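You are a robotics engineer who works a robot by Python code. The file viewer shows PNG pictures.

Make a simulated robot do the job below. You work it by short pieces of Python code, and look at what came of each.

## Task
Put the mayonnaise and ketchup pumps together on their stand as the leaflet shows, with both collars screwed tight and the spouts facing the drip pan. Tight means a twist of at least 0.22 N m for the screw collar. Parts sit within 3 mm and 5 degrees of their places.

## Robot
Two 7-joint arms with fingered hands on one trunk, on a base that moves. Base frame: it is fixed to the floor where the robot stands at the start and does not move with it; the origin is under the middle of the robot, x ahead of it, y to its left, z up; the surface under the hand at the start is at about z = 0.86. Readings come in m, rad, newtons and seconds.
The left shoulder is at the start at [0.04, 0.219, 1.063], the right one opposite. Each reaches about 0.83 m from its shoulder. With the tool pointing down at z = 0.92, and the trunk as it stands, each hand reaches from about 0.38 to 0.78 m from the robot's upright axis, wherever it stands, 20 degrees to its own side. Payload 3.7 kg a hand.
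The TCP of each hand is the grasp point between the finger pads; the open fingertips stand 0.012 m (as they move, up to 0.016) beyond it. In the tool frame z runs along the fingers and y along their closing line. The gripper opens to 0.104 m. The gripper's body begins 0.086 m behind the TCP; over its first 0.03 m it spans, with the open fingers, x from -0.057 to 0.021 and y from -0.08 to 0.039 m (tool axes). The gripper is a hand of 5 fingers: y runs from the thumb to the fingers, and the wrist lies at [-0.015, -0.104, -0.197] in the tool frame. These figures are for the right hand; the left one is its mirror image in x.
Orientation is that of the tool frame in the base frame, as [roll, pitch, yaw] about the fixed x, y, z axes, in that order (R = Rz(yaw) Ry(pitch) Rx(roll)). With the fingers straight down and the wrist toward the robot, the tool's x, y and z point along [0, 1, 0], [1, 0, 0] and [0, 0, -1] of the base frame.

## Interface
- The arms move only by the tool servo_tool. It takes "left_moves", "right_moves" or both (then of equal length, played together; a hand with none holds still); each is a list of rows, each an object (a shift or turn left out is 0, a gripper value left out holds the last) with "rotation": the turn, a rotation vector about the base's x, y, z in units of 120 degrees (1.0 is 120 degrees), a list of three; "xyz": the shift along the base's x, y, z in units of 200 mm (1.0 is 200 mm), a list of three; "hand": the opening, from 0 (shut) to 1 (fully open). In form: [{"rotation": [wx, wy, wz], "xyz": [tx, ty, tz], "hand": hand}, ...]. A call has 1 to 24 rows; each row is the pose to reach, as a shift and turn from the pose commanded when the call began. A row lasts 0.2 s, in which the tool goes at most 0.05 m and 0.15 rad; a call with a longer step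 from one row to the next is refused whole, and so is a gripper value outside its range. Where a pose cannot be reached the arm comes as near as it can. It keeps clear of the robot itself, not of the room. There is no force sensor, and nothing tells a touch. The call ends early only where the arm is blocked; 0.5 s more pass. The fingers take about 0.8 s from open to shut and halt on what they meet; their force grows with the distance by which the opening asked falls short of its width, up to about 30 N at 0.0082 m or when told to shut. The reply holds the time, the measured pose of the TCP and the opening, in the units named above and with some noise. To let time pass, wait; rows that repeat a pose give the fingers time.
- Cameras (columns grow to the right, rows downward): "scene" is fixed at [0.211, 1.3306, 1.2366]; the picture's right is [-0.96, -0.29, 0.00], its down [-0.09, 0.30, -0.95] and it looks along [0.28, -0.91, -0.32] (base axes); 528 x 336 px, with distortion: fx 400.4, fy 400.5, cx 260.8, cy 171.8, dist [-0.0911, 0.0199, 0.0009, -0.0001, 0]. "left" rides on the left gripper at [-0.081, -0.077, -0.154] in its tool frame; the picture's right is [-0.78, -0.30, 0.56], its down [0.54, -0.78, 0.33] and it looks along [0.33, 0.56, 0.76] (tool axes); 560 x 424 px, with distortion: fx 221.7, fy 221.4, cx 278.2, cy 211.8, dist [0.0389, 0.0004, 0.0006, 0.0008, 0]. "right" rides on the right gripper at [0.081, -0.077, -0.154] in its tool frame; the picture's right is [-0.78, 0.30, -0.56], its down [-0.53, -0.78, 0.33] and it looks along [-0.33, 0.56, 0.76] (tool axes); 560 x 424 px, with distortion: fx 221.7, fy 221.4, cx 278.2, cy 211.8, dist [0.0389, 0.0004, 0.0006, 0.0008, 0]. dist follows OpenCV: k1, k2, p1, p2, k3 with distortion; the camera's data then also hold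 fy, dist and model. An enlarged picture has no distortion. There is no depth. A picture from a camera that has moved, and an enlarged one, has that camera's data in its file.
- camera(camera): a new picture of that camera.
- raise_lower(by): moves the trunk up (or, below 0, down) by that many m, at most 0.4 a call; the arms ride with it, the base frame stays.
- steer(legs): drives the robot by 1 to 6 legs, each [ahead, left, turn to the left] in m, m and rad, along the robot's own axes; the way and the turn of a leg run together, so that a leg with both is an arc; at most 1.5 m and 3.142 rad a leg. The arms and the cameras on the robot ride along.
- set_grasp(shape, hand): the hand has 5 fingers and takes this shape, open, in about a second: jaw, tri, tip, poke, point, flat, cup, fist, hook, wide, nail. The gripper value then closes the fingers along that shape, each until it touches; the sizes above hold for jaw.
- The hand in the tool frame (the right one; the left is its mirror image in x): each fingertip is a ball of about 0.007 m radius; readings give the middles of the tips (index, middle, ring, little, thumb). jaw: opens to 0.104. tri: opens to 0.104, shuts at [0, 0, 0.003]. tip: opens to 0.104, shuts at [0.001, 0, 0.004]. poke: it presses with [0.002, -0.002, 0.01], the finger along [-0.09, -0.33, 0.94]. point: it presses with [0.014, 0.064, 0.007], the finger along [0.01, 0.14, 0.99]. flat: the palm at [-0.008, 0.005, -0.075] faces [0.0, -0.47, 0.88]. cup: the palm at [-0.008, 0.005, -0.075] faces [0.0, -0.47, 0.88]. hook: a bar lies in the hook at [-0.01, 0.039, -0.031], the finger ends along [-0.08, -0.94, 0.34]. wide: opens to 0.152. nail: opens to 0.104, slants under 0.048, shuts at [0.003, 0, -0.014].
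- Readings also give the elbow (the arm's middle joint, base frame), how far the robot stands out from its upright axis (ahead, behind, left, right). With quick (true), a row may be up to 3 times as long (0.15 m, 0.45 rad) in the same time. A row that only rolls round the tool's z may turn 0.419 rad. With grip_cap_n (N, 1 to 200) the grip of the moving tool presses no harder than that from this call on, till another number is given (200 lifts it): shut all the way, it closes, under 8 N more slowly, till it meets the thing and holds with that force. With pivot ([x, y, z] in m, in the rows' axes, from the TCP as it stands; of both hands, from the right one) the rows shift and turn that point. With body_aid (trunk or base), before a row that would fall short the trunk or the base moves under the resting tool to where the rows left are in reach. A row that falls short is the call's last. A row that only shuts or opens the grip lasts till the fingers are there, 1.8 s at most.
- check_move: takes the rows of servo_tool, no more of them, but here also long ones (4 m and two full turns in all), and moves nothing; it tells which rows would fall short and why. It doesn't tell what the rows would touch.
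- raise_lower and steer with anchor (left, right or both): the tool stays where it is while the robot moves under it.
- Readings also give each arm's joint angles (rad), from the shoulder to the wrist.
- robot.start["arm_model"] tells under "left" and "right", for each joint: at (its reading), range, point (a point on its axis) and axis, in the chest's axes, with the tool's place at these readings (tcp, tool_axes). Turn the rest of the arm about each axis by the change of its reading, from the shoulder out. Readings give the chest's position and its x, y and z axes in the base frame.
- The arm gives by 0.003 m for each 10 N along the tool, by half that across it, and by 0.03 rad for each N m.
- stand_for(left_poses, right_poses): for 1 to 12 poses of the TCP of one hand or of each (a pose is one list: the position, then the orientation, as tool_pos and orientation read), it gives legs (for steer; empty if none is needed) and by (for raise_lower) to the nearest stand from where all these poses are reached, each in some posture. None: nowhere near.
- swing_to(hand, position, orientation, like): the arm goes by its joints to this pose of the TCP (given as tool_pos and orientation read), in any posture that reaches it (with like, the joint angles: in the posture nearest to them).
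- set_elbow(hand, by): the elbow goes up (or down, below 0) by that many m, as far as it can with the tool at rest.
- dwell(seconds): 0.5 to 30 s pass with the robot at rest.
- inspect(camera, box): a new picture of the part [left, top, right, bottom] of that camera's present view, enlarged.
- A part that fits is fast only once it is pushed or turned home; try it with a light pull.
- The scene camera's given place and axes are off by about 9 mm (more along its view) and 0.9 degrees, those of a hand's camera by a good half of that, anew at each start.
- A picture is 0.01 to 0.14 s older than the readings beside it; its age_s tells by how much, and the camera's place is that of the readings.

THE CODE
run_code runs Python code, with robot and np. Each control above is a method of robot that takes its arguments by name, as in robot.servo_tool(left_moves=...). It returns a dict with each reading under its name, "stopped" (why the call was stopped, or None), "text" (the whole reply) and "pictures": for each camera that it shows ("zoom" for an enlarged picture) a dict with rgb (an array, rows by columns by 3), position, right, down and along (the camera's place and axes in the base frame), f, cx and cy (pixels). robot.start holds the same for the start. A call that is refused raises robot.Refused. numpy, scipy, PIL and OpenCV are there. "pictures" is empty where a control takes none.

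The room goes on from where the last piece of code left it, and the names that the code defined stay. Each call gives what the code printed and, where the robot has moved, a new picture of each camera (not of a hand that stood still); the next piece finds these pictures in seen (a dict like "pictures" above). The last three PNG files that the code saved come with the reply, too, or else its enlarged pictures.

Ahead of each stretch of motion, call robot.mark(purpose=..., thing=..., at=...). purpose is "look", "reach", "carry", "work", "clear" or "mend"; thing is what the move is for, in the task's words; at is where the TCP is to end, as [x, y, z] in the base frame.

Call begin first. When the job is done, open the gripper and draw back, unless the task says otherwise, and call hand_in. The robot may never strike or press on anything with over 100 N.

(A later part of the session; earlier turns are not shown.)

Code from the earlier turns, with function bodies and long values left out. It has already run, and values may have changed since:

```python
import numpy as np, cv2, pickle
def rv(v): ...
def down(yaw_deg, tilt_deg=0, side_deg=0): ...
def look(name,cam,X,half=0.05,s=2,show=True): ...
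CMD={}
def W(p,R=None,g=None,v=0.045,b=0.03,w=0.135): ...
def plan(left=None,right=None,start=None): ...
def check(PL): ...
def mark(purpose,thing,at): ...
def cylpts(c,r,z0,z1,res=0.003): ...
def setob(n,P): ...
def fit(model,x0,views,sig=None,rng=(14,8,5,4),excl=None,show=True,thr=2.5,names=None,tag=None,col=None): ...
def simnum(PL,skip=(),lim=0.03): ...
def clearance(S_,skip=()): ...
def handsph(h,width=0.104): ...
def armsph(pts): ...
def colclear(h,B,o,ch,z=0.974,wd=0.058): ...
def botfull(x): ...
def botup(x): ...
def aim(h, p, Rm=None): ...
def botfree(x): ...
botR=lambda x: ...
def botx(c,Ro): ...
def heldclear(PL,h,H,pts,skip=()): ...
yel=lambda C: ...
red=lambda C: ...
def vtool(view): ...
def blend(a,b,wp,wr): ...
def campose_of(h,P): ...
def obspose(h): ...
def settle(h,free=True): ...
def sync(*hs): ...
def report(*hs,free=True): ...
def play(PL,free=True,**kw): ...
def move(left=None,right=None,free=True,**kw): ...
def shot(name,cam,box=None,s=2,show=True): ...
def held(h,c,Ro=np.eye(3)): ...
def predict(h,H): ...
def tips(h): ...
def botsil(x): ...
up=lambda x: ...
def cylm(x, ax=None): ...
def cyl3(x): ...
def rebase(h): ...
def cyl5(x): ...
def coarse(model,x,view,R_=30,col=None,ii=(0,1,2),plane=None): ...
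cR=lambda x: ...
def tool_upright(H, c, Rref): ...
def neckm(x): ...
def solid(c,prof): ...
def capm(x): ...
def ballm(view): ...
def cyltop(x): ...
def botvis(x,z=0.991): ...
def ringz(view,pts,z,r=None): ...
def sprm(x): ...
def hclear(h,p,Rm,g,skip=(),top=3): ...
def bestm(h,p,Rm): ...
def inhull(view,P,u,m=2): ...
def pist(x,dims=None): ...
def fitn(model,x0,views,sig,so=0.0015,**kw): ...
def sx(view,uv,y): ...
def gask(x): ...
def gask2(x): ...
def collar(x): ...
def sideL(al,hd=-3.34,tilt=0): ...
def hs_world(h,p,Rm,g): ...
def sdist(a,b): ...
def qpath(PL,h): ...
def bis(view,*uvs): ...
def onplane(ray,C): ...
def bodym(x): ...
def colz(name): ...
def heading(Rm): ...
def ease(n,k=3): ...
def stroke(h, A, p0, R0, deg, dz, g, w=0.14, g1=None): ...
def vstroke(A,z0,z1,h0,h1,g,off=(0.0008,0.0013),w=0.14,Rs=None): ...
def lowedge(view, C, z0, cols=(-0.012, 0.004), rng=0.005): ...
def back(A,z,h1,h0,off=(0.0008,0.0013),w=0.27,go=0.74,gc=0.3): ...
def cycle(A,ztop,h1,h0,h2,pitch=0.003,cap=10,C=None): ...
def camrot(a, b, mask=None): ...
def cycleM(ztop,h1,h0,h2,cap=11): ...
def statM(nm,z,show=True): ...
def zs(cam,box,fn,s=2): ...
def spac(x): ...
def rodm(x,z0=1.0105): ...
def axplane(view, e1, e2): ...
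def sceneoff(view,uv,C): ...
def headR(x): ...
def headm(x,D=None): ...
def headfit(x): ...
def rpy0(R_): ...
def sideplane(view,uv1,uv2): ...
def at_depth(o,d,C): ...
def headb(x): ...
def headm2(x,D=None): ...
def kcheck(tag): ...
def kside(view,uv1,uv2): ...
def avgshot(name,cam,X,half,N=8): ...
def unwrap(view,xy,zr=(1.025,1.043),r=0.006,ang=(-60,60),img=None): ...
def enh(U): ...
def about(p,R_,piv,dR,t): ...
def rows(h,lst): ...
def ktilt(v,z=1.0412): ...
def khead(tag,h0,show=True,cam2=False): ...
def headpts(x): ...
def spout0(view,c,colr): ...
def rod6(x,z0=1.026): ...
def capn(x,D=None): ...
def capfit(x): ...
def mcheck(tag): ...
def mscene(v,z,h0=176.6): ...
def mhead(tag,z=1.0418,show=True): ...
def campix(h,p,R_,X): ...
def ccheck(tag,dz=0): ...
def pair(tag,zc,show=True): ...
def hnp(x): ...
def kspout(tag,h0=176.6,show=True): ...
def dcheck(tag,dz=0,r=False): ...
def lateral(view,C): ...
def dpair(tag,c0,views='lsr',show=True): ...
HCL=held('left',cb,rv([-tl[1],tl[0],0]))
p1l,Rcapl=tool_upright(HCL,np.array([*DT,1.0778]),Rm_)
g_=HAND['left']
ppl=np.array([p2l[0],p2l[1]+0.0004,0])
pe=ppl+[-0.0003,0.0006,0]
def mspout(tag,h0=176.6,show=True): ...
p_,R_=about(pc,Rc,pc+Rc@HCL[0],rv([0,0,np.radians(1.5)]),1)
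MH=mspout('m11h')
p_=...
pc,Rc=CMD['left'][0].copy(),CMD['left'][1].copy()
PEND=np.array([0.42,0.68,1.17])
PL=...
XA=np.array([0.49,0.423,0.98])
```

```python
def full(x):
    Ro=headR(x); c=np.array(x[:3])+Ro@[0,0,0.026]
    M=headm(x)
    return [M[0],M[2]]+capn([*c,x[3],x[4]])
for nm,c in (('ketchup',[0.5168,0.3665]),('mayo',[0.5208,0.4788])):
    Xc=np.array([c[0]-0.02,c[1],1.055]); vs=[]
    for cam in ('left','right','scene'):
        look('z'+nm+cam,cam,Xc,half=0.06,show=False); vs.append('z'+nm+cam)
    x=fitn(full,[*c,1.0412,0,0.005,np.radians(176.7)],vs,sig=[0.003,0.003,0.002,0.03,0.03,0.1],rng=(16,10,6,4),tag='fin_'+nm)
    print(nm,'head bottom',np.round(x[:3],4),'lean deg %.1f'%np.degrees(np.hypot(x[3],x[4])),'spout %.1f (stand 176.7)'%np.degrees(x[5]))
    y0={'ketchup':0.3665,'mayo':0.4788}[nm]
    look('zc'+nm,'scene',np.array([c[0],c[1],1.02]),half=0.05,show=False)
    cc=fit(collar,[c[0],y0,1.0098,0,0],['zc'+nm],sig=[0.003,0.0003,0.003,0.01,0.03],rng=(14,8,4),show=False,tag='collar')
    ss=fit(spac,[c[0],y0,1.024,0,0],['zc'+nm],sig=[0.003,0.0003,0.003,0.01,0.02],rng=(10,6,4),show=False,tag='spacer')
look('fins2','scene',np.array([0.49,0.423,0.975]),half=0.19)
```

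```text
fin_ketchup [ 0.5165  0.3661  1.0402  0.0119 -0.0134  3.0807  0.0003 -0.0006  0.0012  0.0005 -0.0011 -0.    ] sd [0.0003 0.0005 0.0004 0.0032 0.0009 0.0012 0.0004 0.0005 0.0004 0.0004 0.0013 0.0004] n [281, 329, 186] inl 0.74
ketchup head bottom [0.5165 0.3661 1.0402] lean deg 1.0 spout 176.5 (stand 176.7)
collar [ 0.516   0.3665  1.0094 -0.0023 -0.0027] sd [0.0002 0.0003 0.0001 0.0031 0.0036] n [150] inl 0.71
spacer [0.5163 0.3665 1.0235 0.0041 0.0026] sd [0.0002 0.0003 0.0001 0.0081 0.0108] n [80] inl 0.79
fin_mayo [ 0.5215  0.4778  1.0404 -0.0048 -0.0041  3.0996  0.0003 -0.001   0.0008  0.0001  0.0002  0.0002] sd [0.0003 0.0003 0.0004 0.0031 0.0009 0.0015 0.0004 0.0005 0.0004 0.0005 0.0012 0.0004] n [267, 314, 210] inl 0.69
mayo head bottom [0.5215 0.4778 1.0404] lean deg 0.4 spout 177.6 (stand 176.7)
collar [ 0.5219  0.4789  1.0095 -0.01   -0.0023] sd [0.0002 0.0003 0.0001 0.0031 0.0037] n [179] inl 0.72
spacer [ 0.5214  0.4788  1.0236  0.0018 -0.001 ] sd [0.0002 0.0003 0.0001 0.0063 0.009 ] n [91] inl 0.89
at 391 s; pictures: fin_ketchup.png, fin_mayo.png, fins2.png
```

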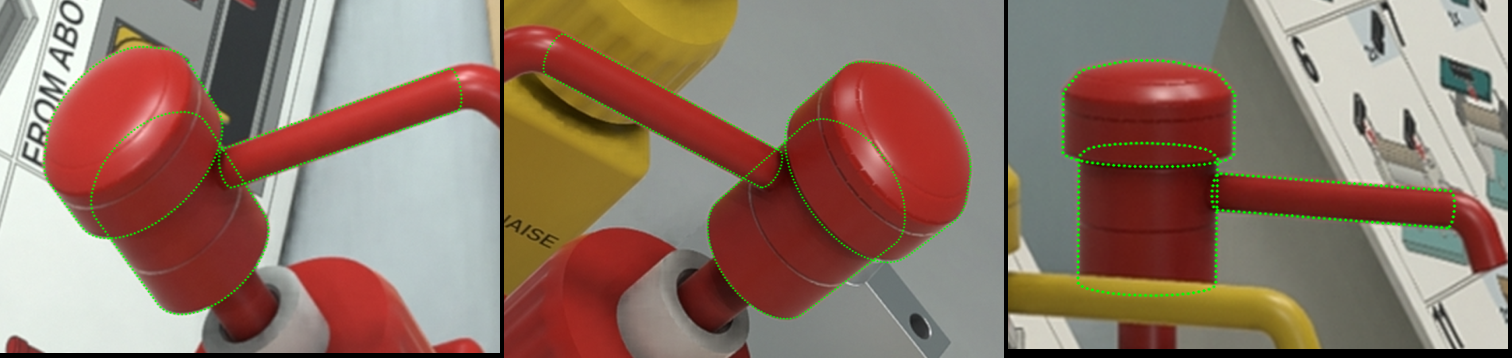

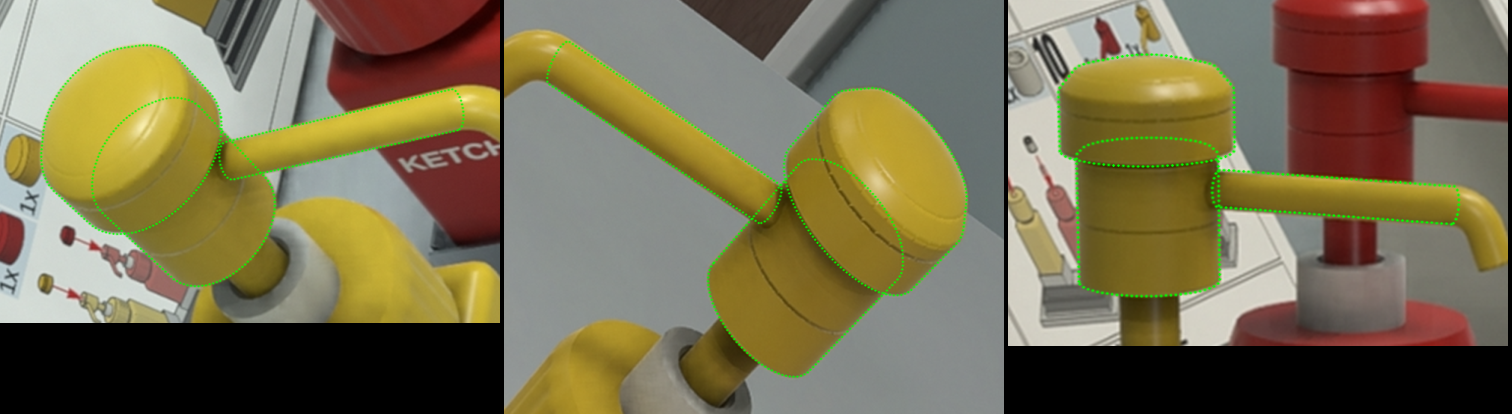

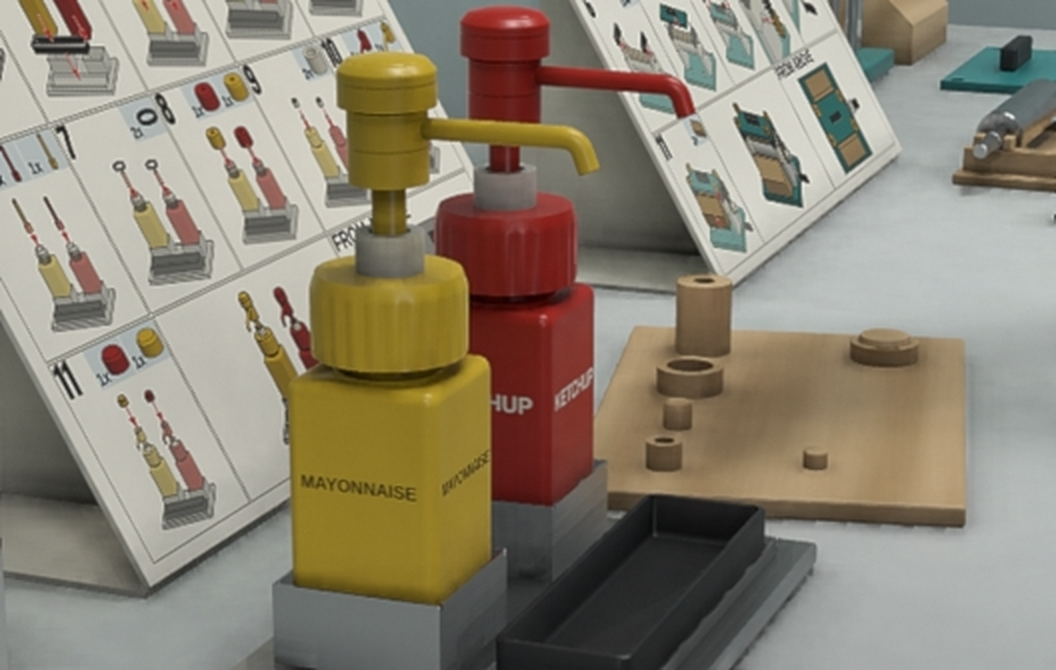

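Request:
hand_in()

```text
Handed in.
```

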